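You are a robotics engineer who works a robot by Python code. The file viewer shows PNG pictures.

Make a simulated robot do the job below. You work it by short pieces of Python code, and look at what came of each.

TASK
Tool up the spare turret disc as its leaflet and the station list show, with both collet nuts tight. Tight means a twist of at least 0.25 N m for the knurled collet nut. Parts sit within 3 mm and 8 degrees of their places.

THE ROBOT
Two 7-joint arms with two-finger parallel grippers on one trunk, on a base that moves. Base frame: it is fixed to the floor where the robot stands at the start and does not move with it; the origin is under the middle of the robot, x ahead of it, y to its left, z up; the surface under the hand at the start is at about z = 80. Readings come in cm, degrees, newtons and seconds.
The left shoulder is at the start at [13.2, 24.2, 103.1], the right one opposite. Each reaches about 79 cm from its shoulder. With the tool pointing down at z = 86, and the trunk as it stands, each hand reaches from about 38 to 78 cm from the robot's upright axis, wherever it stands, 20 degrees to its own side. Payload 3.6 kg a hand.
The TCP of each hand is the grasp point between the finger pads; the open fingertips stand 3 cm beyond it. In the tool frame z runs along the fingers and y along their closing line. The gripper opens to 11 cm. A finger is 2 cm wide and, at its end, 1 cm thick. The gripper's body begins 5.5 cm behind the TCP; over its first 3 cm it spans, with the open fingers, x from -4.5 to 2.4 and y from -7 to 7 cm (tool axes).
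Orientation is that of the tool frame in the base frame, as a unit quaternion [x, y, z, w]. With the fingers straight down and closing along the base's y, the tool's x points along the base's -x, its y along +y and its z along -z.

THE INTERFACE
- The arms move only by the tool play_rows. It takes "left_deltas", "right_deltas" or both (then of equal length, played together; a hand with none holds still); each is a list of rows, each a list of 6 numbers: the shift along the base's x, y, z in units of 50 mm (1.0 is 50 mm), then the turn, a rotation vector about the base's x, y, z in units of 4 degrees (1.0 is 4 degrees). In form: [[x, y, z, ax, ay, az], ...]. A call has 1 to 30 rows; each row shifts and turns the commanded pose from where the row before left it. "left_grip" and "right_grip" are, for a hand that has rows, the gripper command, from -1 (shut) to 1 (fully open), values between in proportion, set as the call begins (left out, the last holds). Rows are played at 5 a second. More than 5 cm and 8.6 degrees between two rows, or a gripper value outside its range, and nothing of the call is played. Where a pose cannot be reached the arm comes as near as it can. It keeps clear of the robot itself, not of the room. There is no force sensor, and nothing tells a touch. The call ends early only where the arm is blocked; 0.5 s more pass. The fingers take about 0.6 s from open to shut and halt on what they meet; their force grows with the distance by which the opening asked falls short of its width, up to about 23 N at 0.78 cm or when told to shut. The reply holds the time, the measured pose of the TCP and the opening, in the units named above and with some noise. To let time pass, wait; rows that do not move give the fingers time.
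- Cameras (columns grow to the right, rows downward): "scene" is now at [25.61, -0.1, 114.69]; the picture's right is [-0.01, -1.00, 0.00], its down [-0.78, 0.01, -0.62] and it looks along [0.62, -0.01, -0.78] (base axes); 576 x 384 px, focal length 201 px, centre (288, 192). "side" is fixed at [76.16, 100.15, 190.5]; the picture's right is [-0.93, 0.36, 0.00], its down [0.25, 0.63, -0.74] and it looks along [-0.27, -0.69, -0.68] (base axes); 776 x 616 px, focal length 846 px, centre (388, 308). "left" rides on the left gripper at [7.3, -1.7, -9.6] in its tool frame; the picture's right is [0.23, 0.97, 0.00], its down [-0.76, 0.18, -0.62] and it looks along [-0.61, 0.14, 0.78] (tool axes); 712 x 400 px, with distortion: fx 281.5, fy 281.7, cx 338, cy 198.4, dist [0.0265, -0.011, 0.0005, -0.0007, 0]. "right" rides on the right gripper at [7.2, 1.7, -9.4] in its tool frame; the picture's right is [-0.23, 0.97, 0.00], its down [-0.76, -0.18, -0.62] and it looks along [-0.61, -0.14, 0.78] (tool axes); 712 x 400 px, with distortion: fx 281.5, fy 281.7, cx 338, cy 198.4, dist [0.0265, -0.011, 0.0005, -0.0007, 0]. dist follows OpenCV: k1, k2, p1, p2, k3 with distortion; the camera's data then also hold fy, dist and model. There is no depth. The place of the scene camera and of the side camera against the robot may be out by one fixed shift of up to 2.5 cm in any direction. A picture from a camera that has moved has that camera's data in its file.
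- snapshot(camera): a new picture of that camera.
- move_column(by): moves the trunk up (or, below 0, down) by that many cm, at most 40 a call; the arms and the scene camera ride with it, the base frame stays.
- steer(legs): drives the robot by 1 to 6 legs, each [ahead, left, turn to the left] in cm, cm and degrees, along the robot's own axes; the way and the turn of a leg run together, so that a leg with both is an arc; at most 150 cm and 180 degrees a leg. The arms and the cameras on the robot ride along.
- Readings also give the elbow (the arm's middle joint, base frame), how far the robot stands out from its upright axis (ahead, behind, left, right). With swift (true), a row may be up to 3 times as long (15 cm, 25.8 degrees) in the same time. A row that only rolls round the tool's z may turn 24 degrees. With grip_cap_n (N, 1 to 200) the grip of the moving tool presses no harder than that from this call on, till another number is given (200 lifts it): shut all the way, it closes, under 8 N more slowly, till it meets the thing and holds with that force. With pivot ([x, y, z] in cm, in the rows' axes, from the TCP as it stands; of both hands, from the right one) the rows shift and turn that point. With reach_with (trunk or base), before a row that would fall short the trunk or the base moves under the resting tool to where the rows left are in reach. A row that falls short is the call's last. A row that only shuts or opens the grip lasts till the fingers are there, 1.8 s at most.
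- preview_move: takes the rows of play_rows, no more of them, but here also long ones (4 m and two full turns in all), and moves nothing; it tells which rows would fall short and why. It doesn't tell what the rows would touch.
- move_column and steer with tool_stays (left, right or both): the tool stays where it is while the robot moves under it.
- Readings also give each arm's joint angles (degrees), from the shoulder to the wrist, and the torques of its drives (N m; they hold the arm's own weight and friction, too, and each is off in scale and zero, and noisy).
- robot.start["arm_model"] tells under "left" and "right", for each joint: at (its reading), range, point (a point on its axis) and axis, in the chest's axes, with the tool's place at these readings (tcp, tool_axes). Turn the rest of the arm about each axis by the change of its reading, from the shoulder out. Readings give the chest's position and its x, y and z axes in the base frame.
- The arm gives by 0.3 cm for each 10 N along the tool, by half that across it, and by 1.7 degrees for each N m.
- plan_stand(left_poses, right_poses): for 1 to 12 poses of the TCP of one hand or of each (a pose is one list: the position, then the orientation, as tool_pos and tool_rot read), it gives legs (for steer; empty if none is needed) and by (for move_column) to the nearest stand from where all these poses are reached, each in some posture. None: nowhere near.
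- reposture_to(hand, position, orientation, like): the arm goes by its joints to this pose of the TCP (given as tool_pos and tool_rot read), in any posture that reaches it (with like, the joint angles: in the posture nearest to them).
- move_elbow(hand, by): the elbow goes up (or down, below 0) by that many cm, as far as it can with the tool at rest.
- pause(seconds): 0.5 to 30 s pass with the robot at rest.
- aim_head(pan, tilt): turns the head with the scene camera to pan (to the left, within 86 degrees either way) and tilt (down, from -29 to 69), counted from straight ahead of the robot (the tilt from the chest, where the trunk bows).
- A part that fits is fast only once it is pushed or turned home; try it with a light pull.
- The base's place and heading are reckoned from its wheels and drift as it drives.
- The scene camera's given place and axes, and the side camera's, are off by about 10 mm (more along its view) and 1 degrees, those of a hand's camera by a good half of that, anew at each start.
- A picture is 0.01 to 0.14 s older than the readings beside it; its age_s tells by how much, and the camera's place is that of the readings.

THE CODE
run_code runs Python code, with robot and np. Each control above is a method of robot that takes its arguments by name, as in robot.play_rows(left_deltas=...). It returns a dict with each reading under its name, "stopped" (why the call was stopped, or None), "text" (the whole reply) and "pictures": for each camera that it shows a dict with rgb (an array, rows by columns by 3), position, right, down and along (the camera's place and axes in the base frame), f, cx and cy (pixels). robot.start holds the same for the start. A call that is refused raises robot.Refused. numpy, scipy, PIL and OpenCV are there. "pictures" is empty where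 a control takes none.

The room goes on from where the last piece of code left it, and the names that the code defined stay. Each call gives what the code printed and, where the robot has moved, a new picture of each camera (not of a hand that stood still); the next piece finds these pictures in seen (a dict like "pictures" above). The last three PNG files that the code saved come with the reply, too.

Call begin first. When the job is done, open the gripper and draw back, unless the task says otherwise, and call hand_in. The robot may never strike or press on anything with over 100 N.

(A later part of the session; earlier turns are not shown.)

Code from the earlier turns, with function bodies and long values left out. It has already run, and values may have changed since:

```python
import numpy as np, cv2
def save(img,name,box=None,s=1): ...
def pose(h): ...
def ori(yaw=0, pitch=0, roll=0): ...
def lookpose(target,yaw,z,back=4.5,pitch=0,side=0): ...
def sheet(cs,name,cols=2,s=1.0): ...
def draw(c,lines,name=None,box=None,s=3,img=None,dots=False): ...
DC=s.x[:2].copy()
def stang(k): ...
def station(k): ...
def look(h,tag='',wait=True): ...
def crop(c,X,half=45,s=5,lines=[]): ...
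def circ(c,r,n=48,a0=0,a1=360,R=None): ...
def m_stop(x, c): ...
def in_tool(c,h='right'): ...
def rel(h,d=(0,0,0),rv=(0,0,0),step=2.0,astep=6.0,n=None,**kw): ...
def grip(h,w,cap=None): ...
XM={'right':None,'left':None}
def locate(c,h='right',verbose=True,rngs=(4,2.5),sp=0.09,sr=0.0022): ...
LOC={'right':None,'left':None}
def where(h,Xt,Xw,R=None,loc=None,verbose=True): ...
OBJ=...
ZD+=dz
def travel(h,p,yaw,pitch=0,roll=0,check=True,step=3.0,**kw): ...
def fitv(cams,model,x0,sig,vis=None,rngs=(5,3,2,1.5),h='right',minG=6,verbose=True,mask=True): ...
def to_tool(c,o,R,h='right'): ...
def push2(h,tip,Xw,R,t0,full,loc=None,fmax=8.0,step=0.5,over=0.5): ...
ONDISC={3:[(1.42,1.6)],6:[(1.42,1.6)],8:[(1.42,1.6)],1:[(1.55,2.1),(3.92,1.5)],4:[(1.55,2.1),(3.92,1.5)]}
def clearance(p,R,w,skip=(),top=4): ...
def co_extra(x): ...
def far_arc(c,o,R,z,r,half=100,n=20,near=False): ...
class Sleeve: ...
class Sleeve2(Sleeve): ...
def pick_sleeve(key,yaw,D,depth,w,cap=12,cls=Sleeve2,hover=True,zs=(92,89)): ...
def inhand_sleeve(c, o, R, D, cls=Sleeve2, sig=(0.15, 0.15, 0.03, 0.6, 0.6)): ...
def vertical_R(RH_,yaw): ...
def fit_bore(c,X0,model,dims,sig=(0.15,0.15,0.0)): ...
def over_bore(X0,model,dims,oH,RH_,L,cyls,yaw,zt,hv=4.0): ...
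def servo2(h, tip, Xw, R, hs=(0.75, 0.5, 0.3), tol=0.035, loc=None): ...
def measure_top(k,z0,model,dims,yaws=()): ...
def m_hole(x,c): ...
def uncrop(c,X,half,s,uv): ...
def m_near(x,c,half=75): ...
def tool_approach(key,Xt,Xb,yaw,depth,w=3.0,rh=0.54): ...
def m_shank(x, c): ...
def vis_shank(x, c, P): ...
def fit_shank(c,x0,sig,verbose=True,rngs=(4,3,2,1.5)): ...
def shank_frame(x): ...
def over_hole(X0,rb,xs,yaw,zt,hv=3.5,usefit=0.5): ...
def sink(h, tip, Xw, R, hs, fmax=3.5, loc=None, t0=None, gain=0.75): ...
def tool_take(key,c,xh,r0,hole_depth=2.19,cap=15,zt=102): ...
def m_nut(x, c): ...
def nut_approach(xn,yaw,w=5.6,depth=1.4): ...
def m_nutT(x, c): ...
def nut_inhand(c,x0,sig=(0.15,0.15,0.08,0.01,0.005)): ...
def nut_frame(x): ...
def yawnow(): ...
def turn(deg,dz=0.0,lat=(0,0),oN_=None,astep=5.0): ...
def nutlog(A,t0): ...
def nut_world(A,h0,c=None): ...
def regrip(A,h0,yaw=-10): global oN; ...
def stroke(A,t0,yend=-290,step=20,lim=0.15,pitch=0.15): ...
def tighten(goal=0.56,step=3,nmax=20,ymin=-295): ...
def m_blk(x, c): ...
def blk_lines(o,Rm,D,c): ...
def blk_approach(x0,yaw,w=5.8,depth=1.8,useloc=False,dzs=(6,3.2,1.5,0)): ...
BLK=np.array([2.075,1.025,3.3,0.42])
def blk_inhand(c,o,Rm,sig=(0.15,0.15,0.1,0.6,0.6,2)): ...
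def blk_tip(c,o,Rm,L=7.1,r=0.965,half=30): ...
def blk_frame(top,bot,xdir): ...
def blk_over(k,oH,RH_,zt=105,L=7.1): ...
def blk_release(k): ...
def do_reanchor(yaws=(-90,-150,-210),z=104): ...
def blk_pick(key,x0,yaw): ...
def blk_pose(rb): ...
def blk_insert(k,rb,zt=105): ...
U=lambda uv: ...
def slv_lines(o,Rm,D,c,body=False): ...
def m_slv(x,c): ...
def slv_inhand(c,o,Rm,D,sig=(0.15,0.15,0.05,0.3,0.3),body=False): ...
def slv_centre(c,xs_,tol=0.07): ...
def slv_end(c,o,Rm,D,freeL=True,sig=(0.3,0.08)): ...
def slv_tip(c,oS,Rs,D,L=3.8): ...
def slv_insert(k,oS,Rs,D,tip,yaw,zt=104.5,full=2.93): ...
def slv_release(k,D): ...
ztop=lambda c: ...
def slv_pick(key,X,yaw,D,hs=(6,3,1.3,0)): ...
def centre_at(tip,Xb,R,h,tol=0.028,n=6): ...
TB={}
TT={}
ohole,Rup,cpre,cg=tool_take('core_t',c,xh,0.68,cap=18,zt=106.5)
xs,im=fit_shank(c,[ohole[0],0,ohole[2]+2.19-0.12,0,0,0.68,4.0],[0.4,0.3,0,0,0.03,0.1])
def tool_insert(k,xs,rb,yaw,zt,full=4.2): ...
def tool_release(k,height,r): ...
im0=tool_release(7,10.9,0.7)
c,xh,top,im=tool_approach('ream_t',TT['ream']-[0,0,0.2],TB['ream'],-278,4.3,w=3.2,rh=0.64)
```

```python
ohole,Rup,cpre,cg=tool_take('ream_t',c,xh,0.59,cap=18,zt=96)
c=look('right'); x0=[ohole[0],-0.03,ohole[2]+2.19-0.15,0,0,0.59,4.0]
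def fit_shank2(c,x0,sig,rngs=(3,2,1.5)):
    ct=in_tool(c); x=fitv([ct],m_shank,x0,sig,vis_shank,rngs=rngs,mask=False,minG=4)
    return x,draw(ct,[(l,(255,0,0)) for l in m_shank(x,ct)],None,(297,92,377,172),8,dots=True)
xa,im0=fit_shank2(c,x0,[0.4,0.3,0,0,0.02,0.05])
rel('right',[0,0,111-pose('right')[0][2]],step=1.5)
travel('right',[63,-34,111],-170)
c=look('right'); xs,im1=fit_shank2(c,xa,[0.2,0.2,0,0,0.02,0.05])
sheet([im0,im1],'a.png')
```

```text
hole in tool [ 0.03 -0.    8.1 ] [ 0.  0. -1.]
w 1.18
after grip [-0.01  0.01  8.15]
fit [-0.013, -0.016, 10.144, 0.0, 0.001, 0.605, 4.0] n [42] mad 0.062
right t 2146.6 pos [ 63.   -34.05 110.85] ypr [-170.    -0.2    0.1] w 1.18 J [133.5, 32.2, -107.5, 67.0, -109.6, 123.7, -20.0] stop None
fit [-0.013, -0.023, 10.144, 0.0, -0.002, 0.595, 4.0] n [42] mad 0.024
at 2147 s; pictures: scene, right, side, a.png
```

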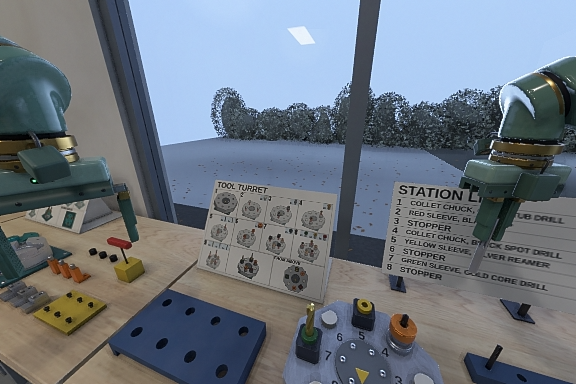

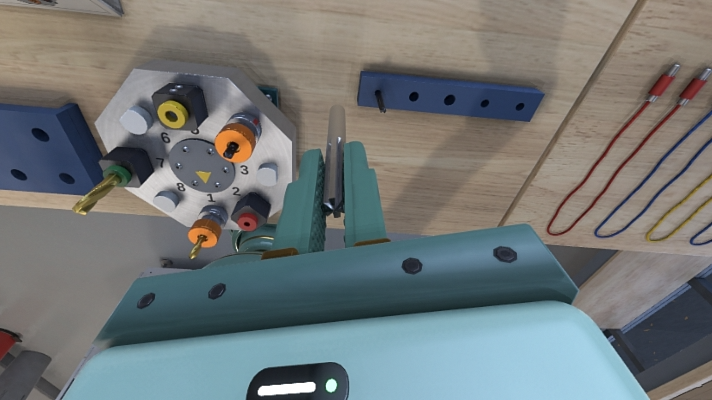

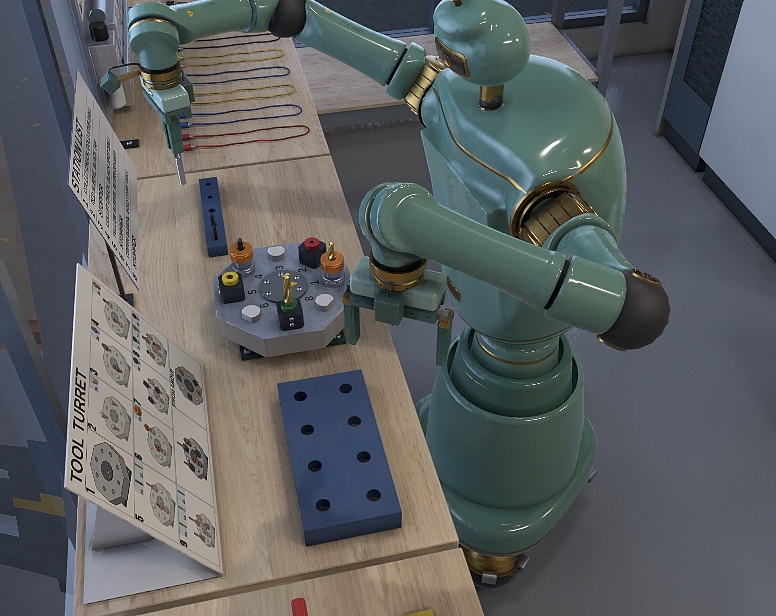

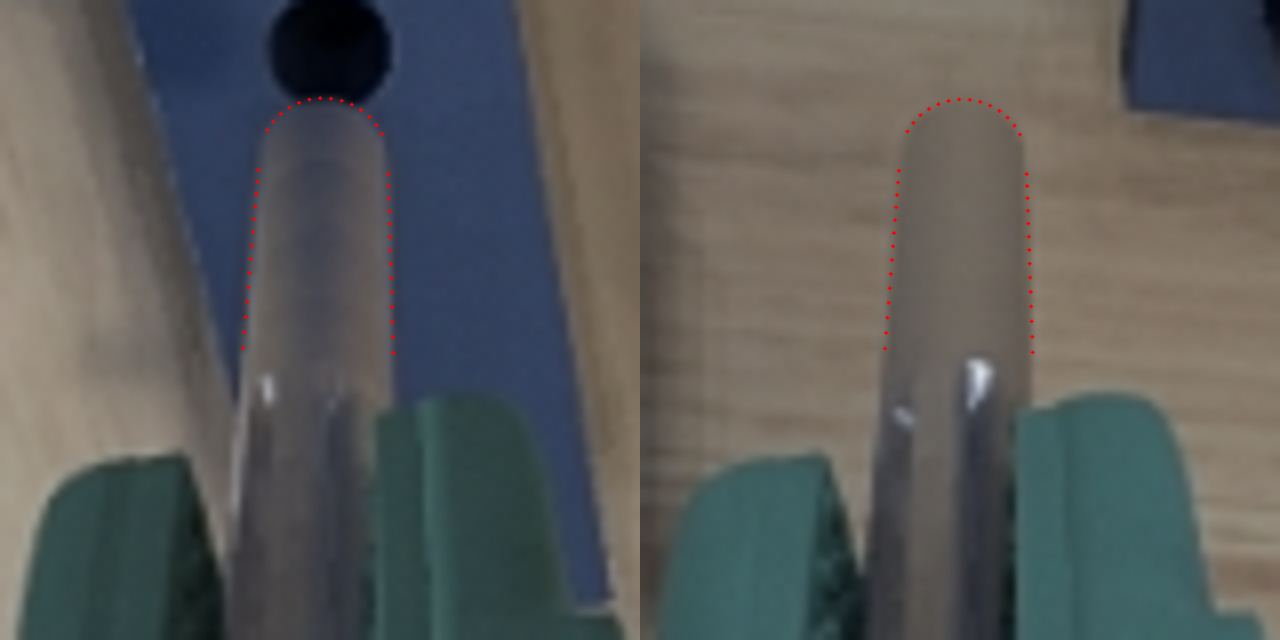

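```python
print(clearance(station(5)+[0,0,4.28-3.93+10.26],ori(-98),3.6,('st5',),3))
b,R,Xb,d=tool_insert(5,xs,0.63,-98,111,full=3.95)
```

```text
[(4.12, 'st4_2', 'tip-'), (4.91, 'st4_3', 'tip-'), (5.82, 'st4_1', 'tip-')]
right t 2150.2 pos [ 59.84 -15.65 110.96] ypr [-98.3   0.3  -0.1] w 1.18 J [132.9, 12.1, -102.9, 66.6, -101.3, 119.1, -69.2] stop None
  need [-0.027, -0.063, -5.095] rot [ 0.19 -0.24  0.36] tq [17.83, 2.26, 8.26, -2.36, -0.03, -0.05, 0.02]
  need [-0.099, -0.115, 0.023] rot [ 0.06  0.11 -0.11] tq [18.33, 1.66, 9.02, -2.21, -0.01, 0.02, 0.02]
fit [59.636, -15.701, 91.705, 0.63] n [40] mad 0.087
bore offset [-0.03 -0.02  0.  ]
fit [-0.023, -0.039, 10.144, 0.0, -0.004, 0.595, 4.0] n [40] mad 0.04
  need [-0.129, -0.135, -2.369] rot [ 0.08  0.11 -0.12] tq [18.23, 1.77, 9.27, -2.03, -0.03, -0.03, 0.03]
  h 0.94 lat [0.119, 0.041] F [ 0.9  1.  -0. ] rot [ 0.13  0.14 -0.13]
  h 0.79 lat [-0.061, 0.133] F [ 1.1  1.4 -0.2] rot [ 0.12  0.1  -0.12]
  h 0.36 lat [-0.069, 0.022] F [ 2.1  1.9 -1. ] rot [ 0.13  0.07 -0.1 ]
  c [-0.046, 0.029, -0.372]
  c [0.077, 0.053, -0.28]
  c [0.027, -0.063, -0.28]
  c [0.023, -0.056, -0.293]
  c [0.032, 0.045, -0.29]
  c [-0.036, 0.029, -0.196]
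  h 0.09 lat [0.024, -0.081] F [0.3 1.2 0.2] rot [ 0.15  0.17 -0.13]
  h -0.12 lat [0.011, -0.022] F [ 1.   1.7 -0.1] rot [ 0.06  0.17 -0.13]
  h -0.2 lat [0.017, -0.025] F [ 2.2  1.4 -0.1] rot [ 0.08  0.18 -0.12]
  h -0.62 lat [0.019, -0.012] F [ 1.7  1.5 -0.1] rot [-0.02  0.22 -0.11]
  cmd 1.08 depth 0.96 lat [0.022, -0.013] F [ 1.6  1.5 -0.6] rot [ 0.03  0.23 -0.09]
  cmd 1.53 depth 1.42 lat [0.022, -0.016] F [ 1.   0.5 -0.8] rot [ 0.1   0.12 -0.11]
  cmd 1.98 depth 1.91 lat [0.026, -0.012] F [ 2.8  1.7 -0.8] rot [ 0.09  0.23 -0.12]
  cmd 2.43 depth 2.23 lat [-0.024, -0.021] F [ 1.8  1.7 -0.9] rot [ 0.07  0.08 -0.1 ]
  cmd 2.88 depth 2.78 lat [-0.057, 0.012] F [ 1.9  1.4 -1.4] rot [ 0.05  0.11 -0.09]
  cmd 3.33 depth 3.24 lat [-0.017, 0.007] F [ 2.2  0.9 -1. ] rot [ 0.07  0.14 -0.1 ]
  cmd 3.78 depth 3.57 lat [-0.059, 0.027] F [ 2.2  2.5 -0.9] rot [-0.06  0.06 -0.12]
  cmd 3.93 depth 3.74 lat [-0.061, 0.023] F [ 2.8  1.9 -1.7] rot [ 0.12  0.18 -0.12]
  cmd 4.08 depth 3.81 lat [-0.034, 0.022] F [2.6 1.4 1.8] rot [ 0.15  0.27 -0.12]
  cmd 4.23 depth 3.8 lat [-0.034, 0.02] F [2.4 0.7 4.6] rot [ 0.1   0.34 -0.1 ]
  cmd 4.38 depth 3.82 lat [-0.032, 0.02] F [ 0.2 -0.3  9.2] rot [ 0.12  0.14 -0.08]
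at 2193 s; pictures: scene, right, side, a.png
```

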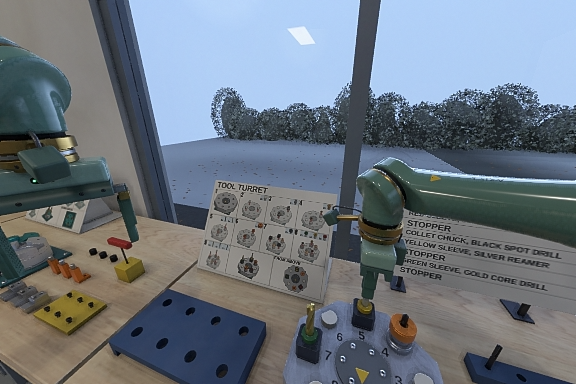

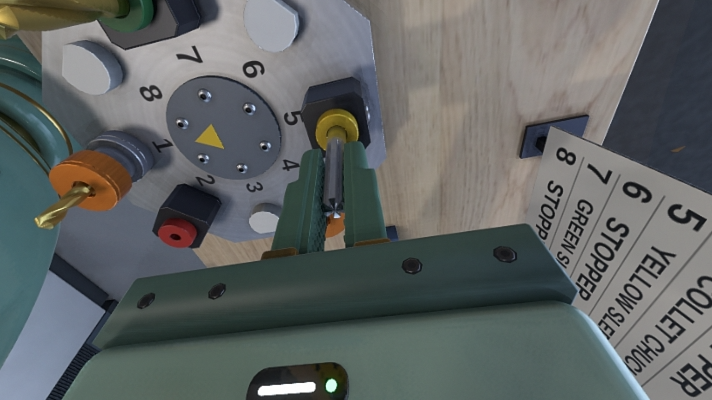

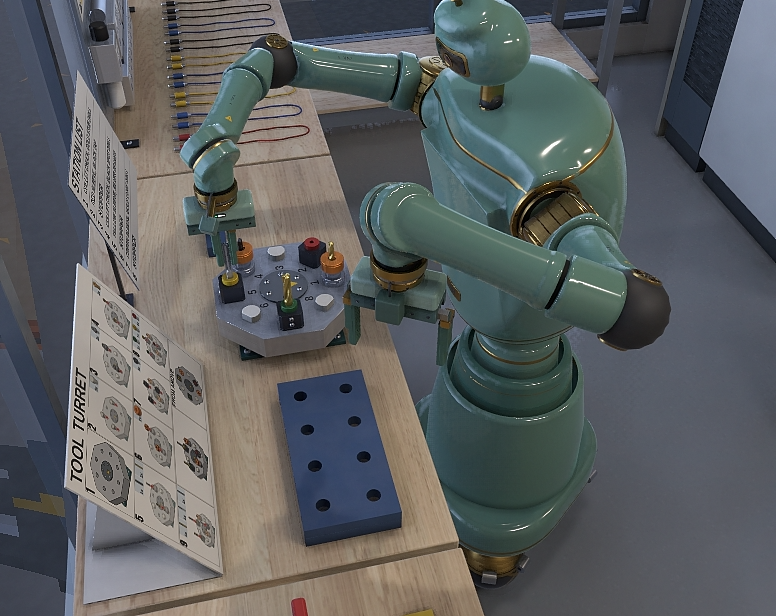

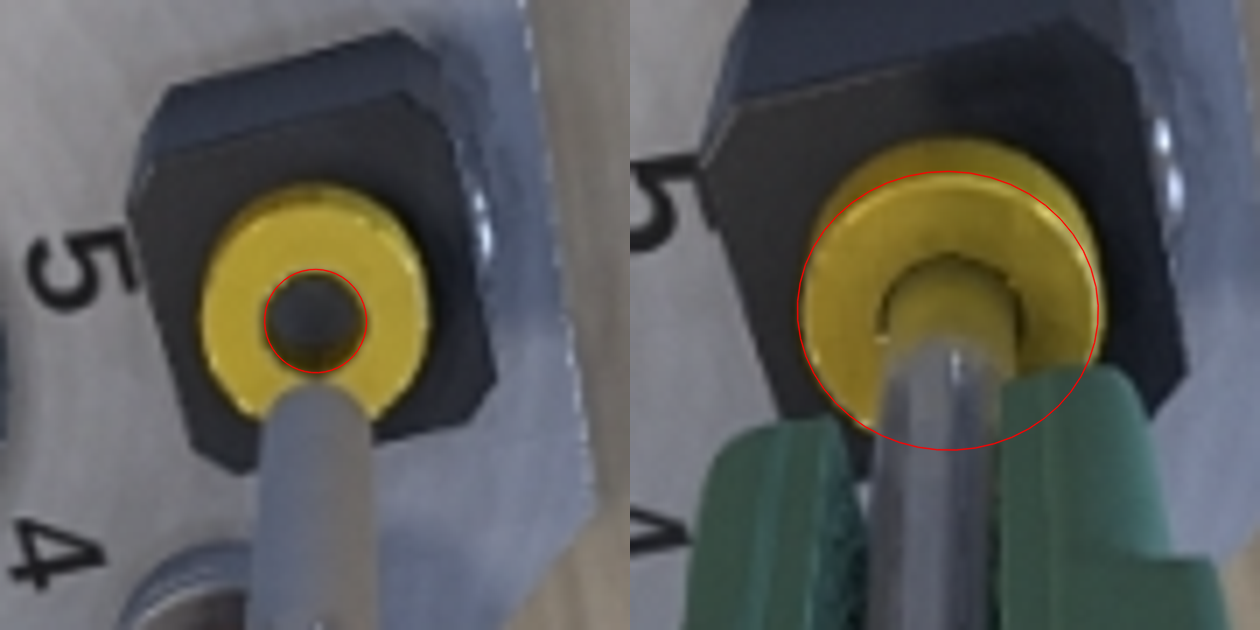

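```python
rel('right',[0,0,0.1]); im0=tool_release(5,12.0,0.62)
travel('right',[58,-34,108],-190)
Xt=np.r_[TB['tap'][:2],88.85]
c,xh,top,im=tool_approach('tap_t',Xt,TB['tap'],-278,2.8,w=3.0,rh=0.44)
sheet([im0,im],'a.png')
```

```text
right t 2201.0 pos [ 57.84 -33.98 107.93] ypr [170.2  -0.    0. ] w 3.56 J [132.4, 42.3, -103.9, 87.2, -110.1, 120.5, 12.6] stop None
[(3.51, 'toolrack', 'tip+'), (9.79, 'disc', 'body'), (10.64, 'st4_2', 'body'), (10.67, 'list', 'body')]
right t 2204.0 pos [ 58.46 -39.19  99.96] ypr [82.  -0.1 -0.2] w 3.07 J [117.6, 51.3, -95.6, 91.1, -120.4, 117.5, 98.6] stop None
fine [ 58.42 -39.07  92.99] [82.06 -0.03 -0.14] err [-0.1  -0.17  0.06] [ 0.05  0.13 -0.06]
fit [58.256, -39.15, 82.5, 0.44] n [16] mad 0.014
hole in tool [-0.04 -0.02  6.68] tip in tool [-0.04 -0.03  0.33]
at 2210 s; pictures: scene, right, side, a.png
```

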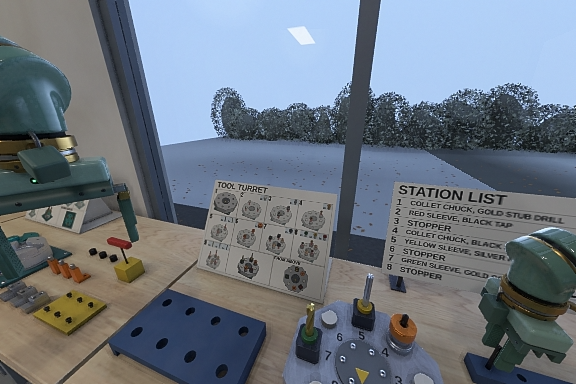

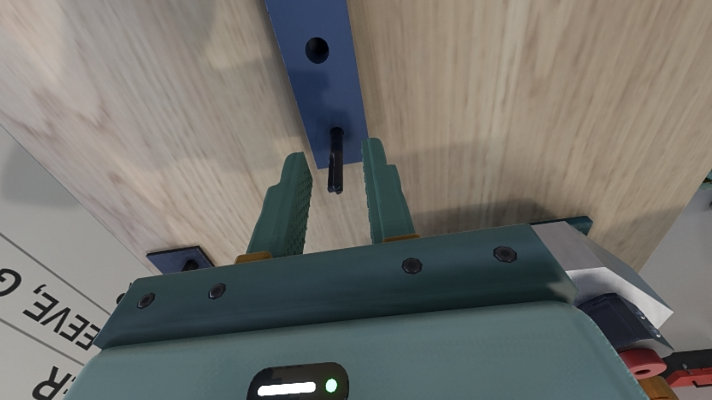

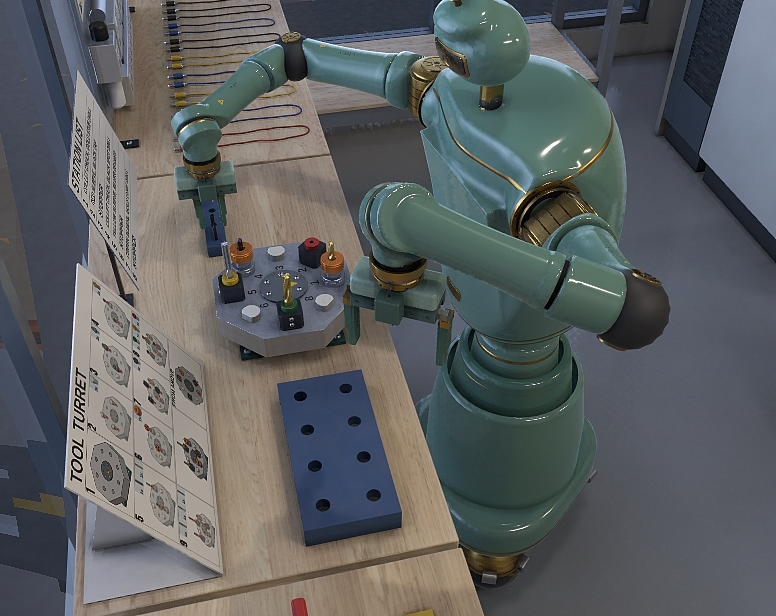

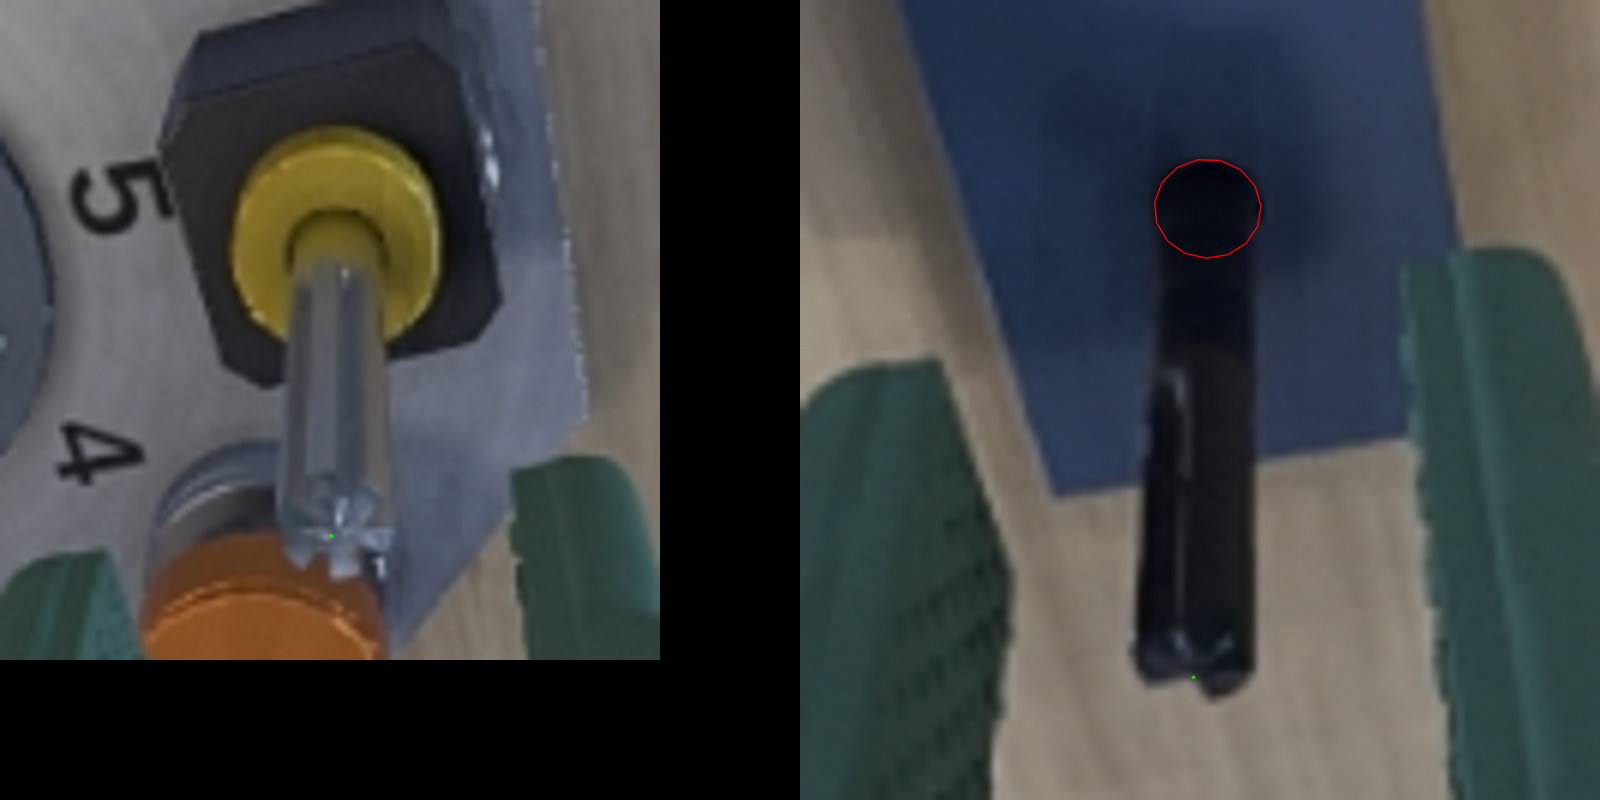

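```python
ohole,Rup,cpre,cg=tool_take('tap_t',c,xh,0.39,cap=15,zt=100)
travel('right',[48,-36,108],-190)
c=look('right'); xs,im1=fit_shank2(c,[ohole[0],-0.03,ohole[2]+2.19-0.13,0,0,0.39,4.0],[0.4,0.3,0,0,0.02,0.05],rngs=(4,3,2,1.5))
save(im1,'a.png')
for yaw in (-80,-100,-233): print(yaw,clearance(station(2)+[0,0,4.28-3.9+xs[2]+0.12],ori(yaw),3.6,('st2',),3))
```

```text
hole in tool [-0.04 -0.01  6.67] [ 0. -0. -1.]
w 0.7
after grip [0.   0.03 6.57]
right t 2219.5 pos [ 48.1  -36.1  107.82] ypr [170.2  -0.    0. ] w 0.7 J [134.6, 57.5, -98.2, 111.8, -111.7, 125.9, 21.0] stop None
fit [-0.108, -0.045, 8.731, 0.0, 0.0, 0.386, 4.0] n [38] mad 0.014
-80 [(4.1, 'st1_2', 'tip-'), (5.42, 'st1_1', 'tip-'), (5.53, 'st3_0', 'tip+')]
-100 [(3.4, 'st1_2', 'tip-'), (4.82, 'st1_1', 'tip-'), (4.82, 'st1_3', 'fing-')]
-233 [(3.49, 'st1_2', 'tip-'), (4.9, 'st1_1', 'tip-'), (4.92, 'st1_3', 'fing-')]
at 2220 s; pictures: scene, right, side, a.png
```

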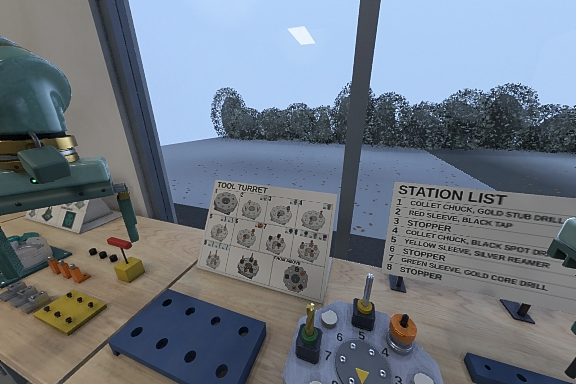

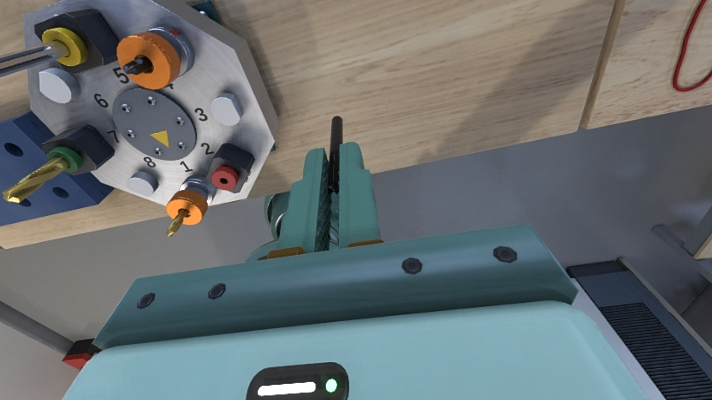

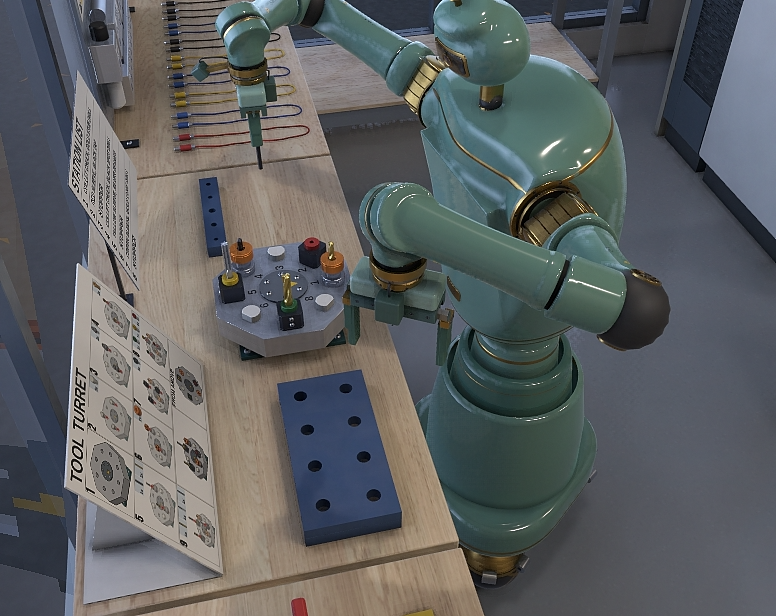

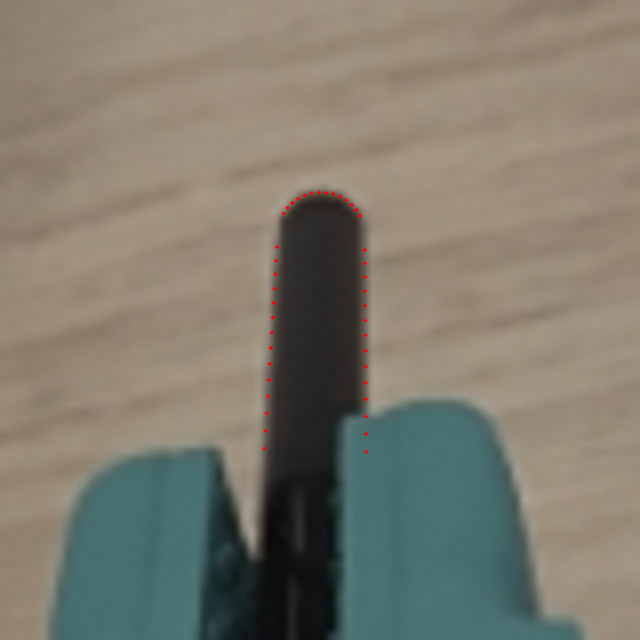

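```python
xs[2]=8.63; xs[0]=-0.068
b,R,Xb,d=tool_insert(2,xs,0.437,-80,108,full=3.9)
```

```text
right t 2224.1 pos [ 42.94 -19.6  108.14] ypr [-79.7   0.1  -0.2] w 0.7 J [132.5, 33.8, -91.4, 116.6, -98.2, 113.3, -54.0] stop None
  need [0.3, -0.189, -3.753] rot [ 0.12 -0.23 -0.05] tq [12.66, 0.34, 8.77, -2.41, -0.07, -0.01, 0.05]
  need [-0.118, 0.001, 0.005] rot [ 0.07 -0.3   0.04] tq [12.77, -1.11, 8.86, -2.22, 0.0, -0.06, -0.01]
fit [43.33, -19.876, 91.705, 0.437] n [48] mad 0.107
bore offset [0.01 0.03 0.  ]
fit [-0.065, -0.037, 8.63, 0.0, -0.0, 0.386, 4.0] n [37] mad 0.012
  need [-0.103, 0.022, -2.368] rot [ 0.11 -0.28  0.  ] tq [13.0, -0.71, 8.9, -1.95, -0.03, -0.01, 0.02]
  h 1.02 lat [-0.082, 0.045] F [0.2 0.1 0.7] rot [ 0.1  -0.18 -0.03]
  h 0.73 lat [-0.014, 0.053] F [ 0.8 -0.4  0. ] rot [ 0.13 -0.16 -0.03]
  h 0.41 lat [0.071, 0.071] F [ 1.2 -0.2 -0.3] rot [ 0.09 -0.2  -0.01]
  c [0.006, -0.006, -0.323]
  h 0.21 lat [0.089, 0.008] F [ 0.5  0.1 -0. ] rot [ 0.11 -0.18 -0.01]
  h -0.17 lat [-0.028, -0.03] F [ 1.8  1.3 -1.1] rot [ 0.2  -0.22 -0.02]
  h -0.23 lat [0.007, -0.012] F [ 1.5  0.  -0.4] rot [ 0.09 -0.17 -0.03]
  h -0.49 lat [0.013, -0.08] F [ 1.  -2.3 -0.7] rot [ 0.22 -0.28 -0.01]
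  cmd 0.94 depth 1.03 lat [-0.04, -0.01] F [ 0.6 -0.8 -1. ] rot [-0.03  0.15 -0.05]
  cmd 1.39 depth 1.38 lat [-0.061, -0.034] F [ 0.6 -1.  -0.9] rot [ 0.12 -0.02 -0.  ]
  cmd 1.84 depth 1.84 lat [-0.068, -0.018] F [ 1.4  0.9 -1.5] rot [ 0.02 -0.   -0.04]
  cmd 2.29 depth 2.27 lat [-0.071, -0.019] F [ 1.3  0.5 -1.4] rot [ 0.1   0.02 -0.06]
  cmd 2.74 depth 2.66 lat [-0.036, -0.014] F [ 2.1  0.7 -1.3] rot [ 0.04  0.2  -0.06]
  cmd 3.19 depth 3.11 lat [-0.05, -0.019] F [ 1.2  0.5 -1.6] rot [ 0.08  0.   -0.04]
  cmd 3.64 depth 3.55 lat [-0.055, -0.017] F [ 2.   1.1 -1.8] rot [ 0.03  0.01 -0.04]
  cmd 3.8 depth 3.75 lat [-0.067, 0.006] F [ 2.2  5.3 -2.3] rot [-0.13 -0.02 -0.05]
  cmd 3.95 depth 3.81 lat [-0.017, -0.027] F [ 1.9 -0.5  0.7] rot [ 0.1   0.11 -0.04]
  cmd 4.1 depth 3.81 lat [-0.023, -0.026] F [ 1.5 -0.5  6.3] rot [ 0.13  0.13 -0.03]
at 2260 s; pictures: scene, right, side, a.png
```

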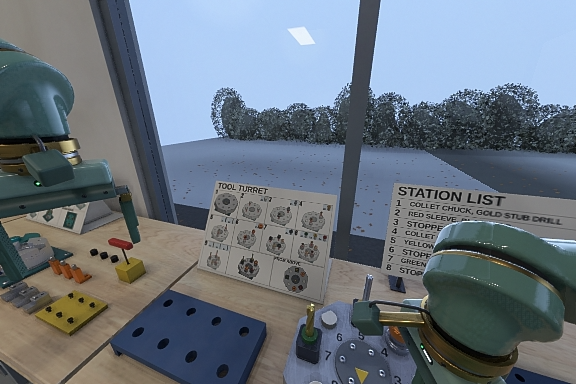

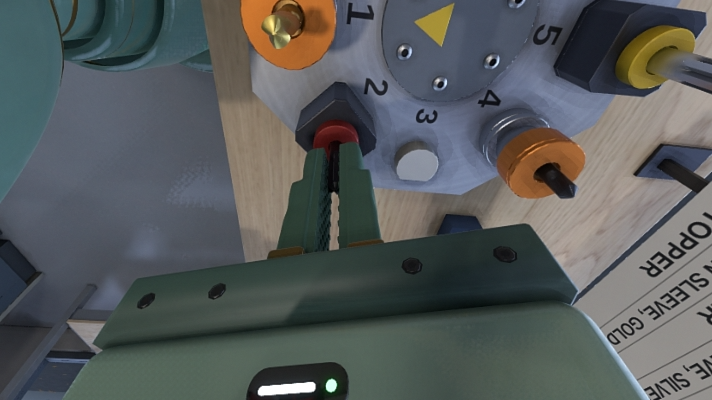

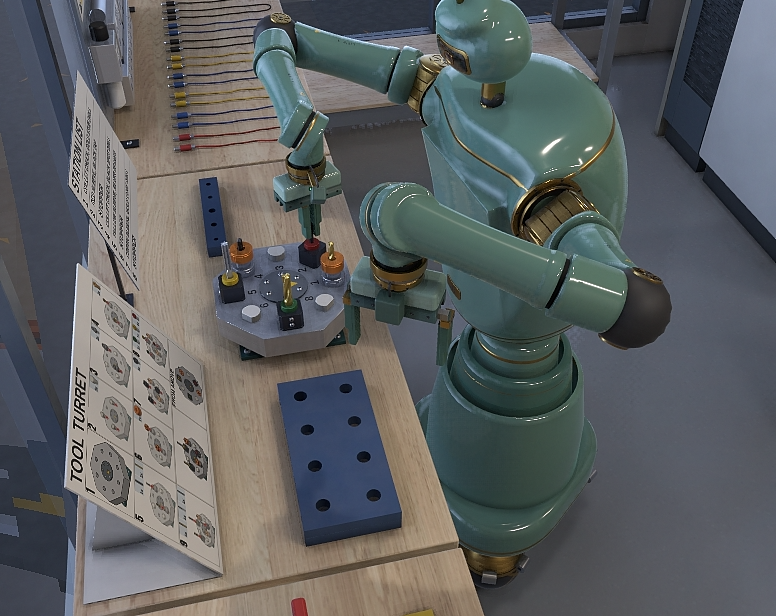

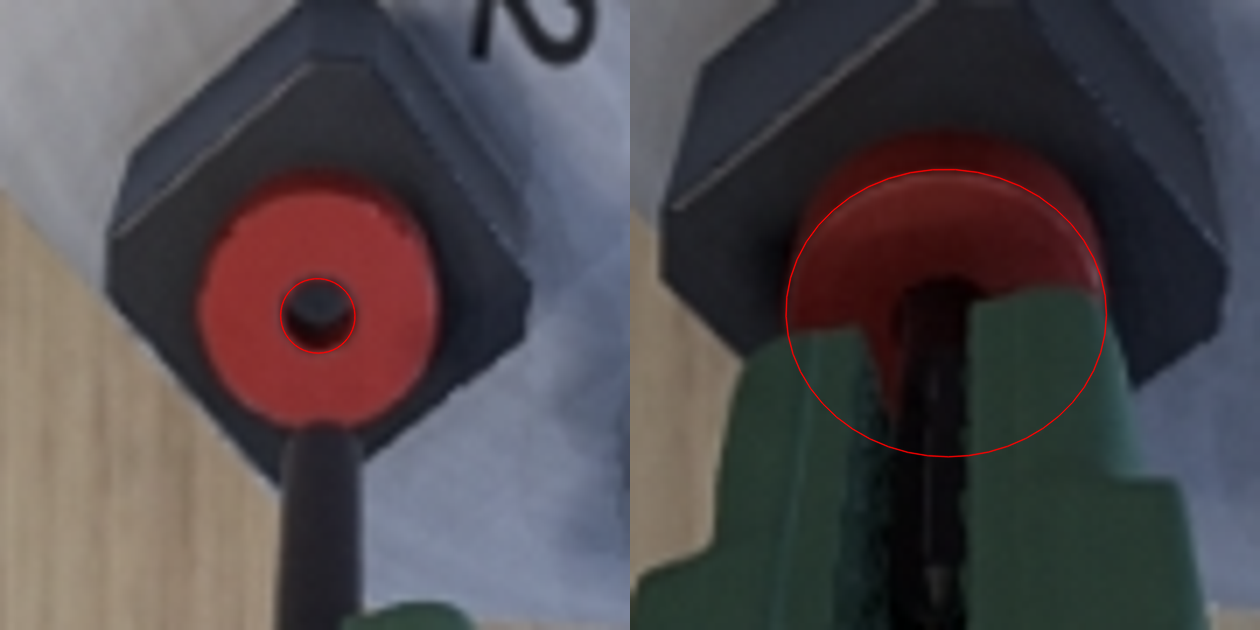

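```python
im0=tool_release(2,9.1,0.4)
CF=[]
for yaw in (-60,-170,-280):
    p,_=lookpose(DC,yaw,107.5,1.0)
    if travel('right',p,yaw,grip=1.0): CF.append(locate(look('right'),verbose=False))
for i,c in enumerate(CF): save(crop(c,np.r_[DC,ZD+3],150,3,[]),'v%d.png'%i)
print({k:v for k,v in OBJ.items() if k in('s2','s3')})
```

```text
right t 2266.9 pos [ 50.32 -13.3  107.88] ypr [-60.   -0.1   0.2] w 11.02 J [130.6, 19.3, -95.8, 94.8, -99.9, 111.5, -81.5] stop None
right t 2271.0 pos [ 51.46 -14.34 107.37] ypr [-170.     0.3   -0. ] w 11.02 J [126.0, 20.6, -91.8, 93.6, -106.7, 116.8, 24.9] stop None
right t 2275.3 pos [ 50.37 -15.35 107.49] ypr [80.2 -0.3 -0. ] w 11.02 J [119.9, 22.5, -82.7, 97.3, -117.4, 126.9, 132.8] stop None
{'s2': array([ 48.2 ,  17.01,  85.53, 172.23]), 's3': array([ 50.22,  31.19,  85.53, 172.03])}
at 2276 s; pictures: scene, right, side, v0.png, v1.png, v2.png
```

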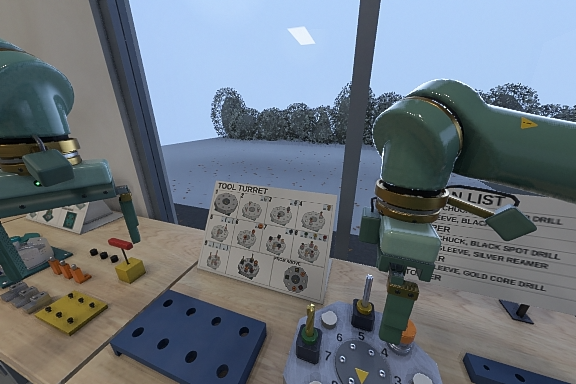

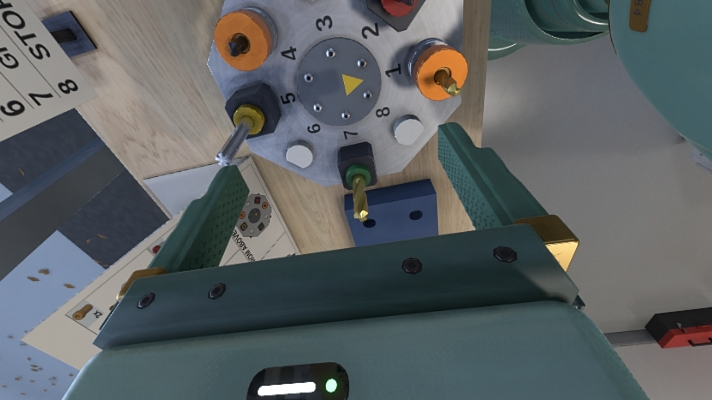

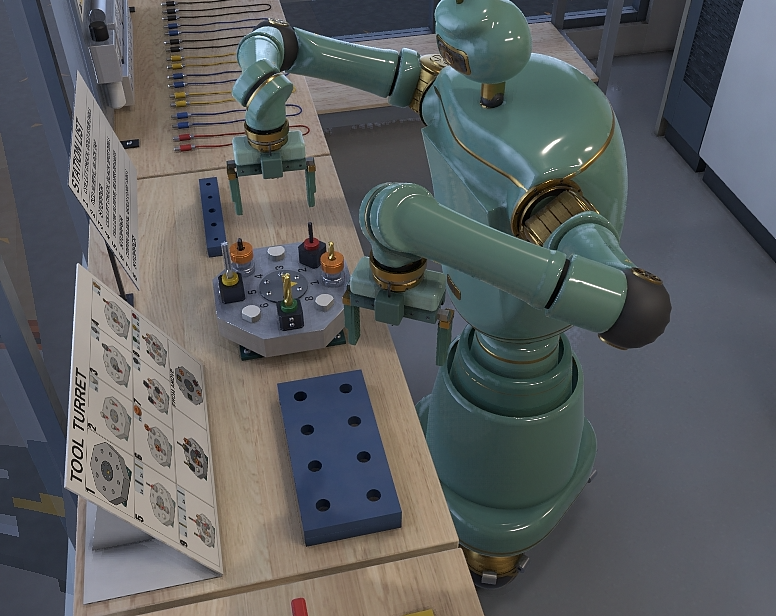

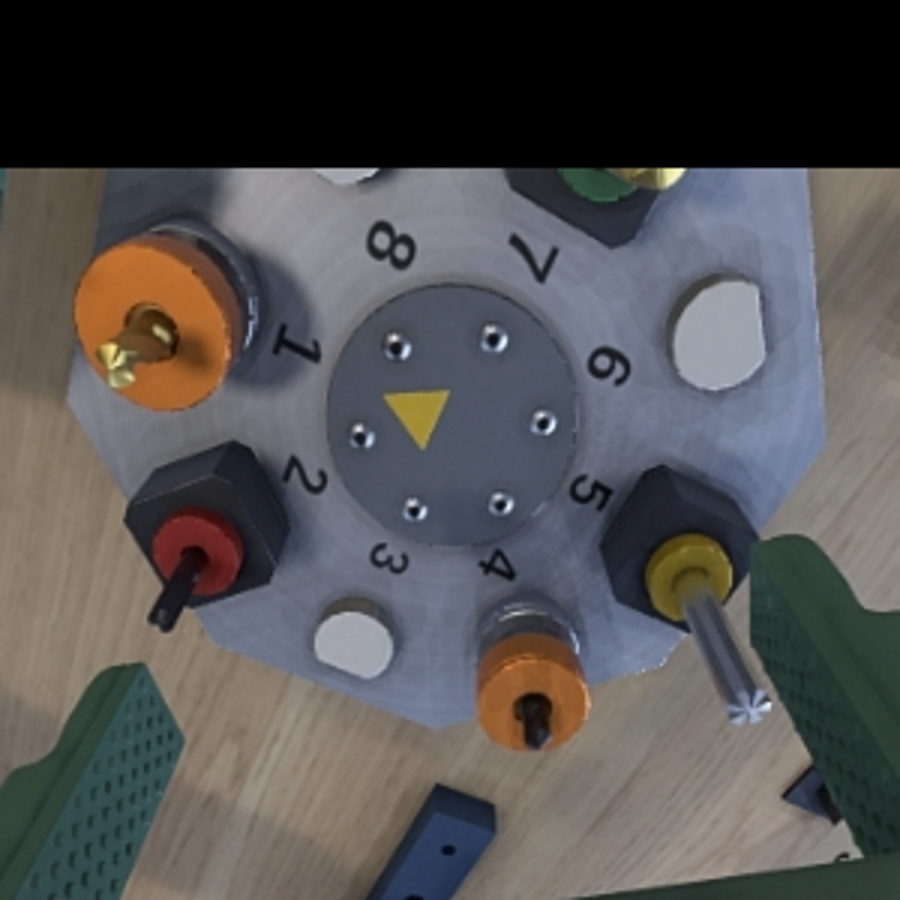

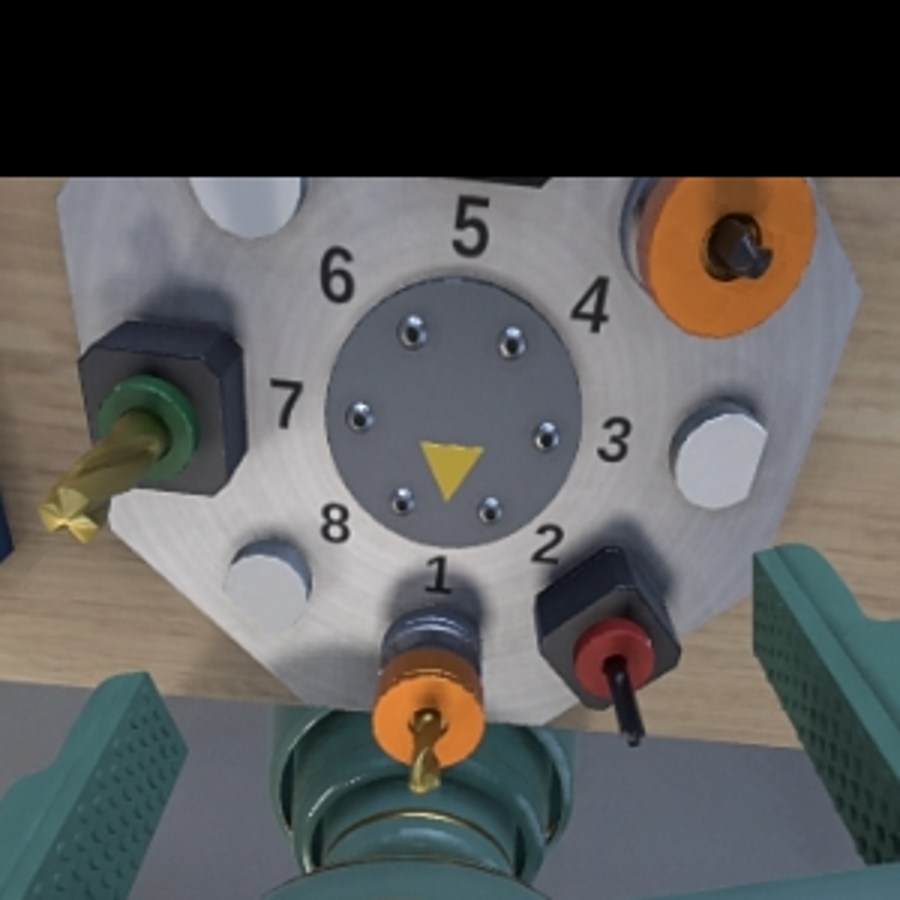

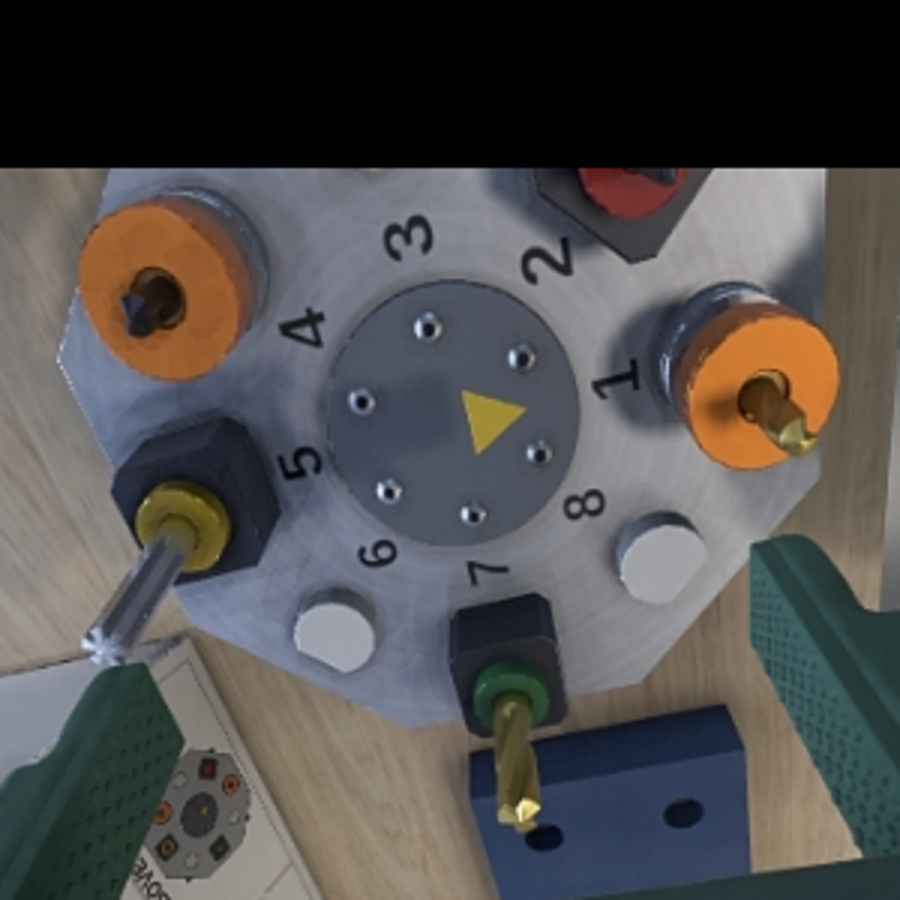

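```python
def m_farring(x,c):
    v=np.array(c['position'])[:2]-x[:2]; a=np.degrees(np.arctan2(v[1],v[0])); return [circ(x[:3],x[3],20,a-80,a+80),circ(x[:3],x[3],8,a+95,a+140),circ(x[:3],x[3],8,a-140,a-95)]
for k in (3,6,8):
    x=fitv(CF,m_stop,np.r_[station(k)+[0,0,1.42],stang(k),1.55,1.27],[0.2,0.2,0.3,4,0.1,0.1],rngs=(3,2,1.5),verbose=False); print('stopper',k,x[:3]-station(k),round(x[3]-stang(k),1))
for k in (1,4):
    x=fitv(CF,m_farring,np.r_[station(k)+[0,0,5.15],2.05],[0.2,0.2,0.3,0.05],rngs=(3,2,1.5),verbose=False); print('nut',k,x[:3]-station(k))
for k in (2,5,7):
    x=fitv(CF,lambda x,c:[l for i,l in enumerate(m_blk(x,c)) if i!=4],np.r_[station(k)+[0,0,3.4],stang(k),0,0,BLK],[0.2,0.2,0.3,3],rngs=(3,2,1.5),minG=4,verbose=False); print('block',k,x[:3]-station(k),round(x[3]-stang(k),1))
    x=fitv(CF,m_farring,np.r_[station(k)+[0,0,4.25],1.38],[0.2,0.2,0.3,0.03],rngs=(3,2,1.5),verbose=False); print('  sleeve',x[:3]-station(k))
rel('right',[0,0,3]); travel('right',[44,-42,111],-130,grip=1.0)
s_now=robot.snapshot(camera='side'); s_now=s_now['pictures']['side'] if 'pictures' in s_now else s_now
s0=robot.start['pictures']['side']
sheet([s0['rgb'],s_now['rgb']],'a.png')
save(s_now['rgb'],'b.png',(190,195,380,375),5)
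sc=robot.snapshot(camera='scene'); sc=sc['pictures']['scene'] if 'pictures' in sc else sc
save(sc['rgb'],'c.png',(185,165,576,384),3.5)
```

```text
stopper 3 [ 0.02 -0.03  1.35] -0.0
stopper 6 [0.02 0.   1.35] -0.1
stopper 8 [ 0.01 -0.01  1.37] 1.2
nut 1 [ 0.04 -0.02  5.17]
nut 4 [-0.04 -0.01  5.11]
block 2 [ 0.02 -0.    3.36] -0.3
  sleeve [ 0.05 -0.03  4.26]
block 5 [-0.01 -0.01  3.3 ] 1.1
  sleeve [ 0.01 -0.05  4.27]
block 7 [-0.    0.02  3.35] -0.2
  sleeve [0.04 0.06 4.3 ]
right t 2281.5 pos [ 44.33 -41.98 111.05] ypr [-130.2   -0.3   -0. ] w 11.02 J [149.3, 67.4, -107.7, 114.4, -113.1, 134.1, -51.2] stop None
at 2281 s; pictures: scene, right, side, a.png, b.png, c.png
```

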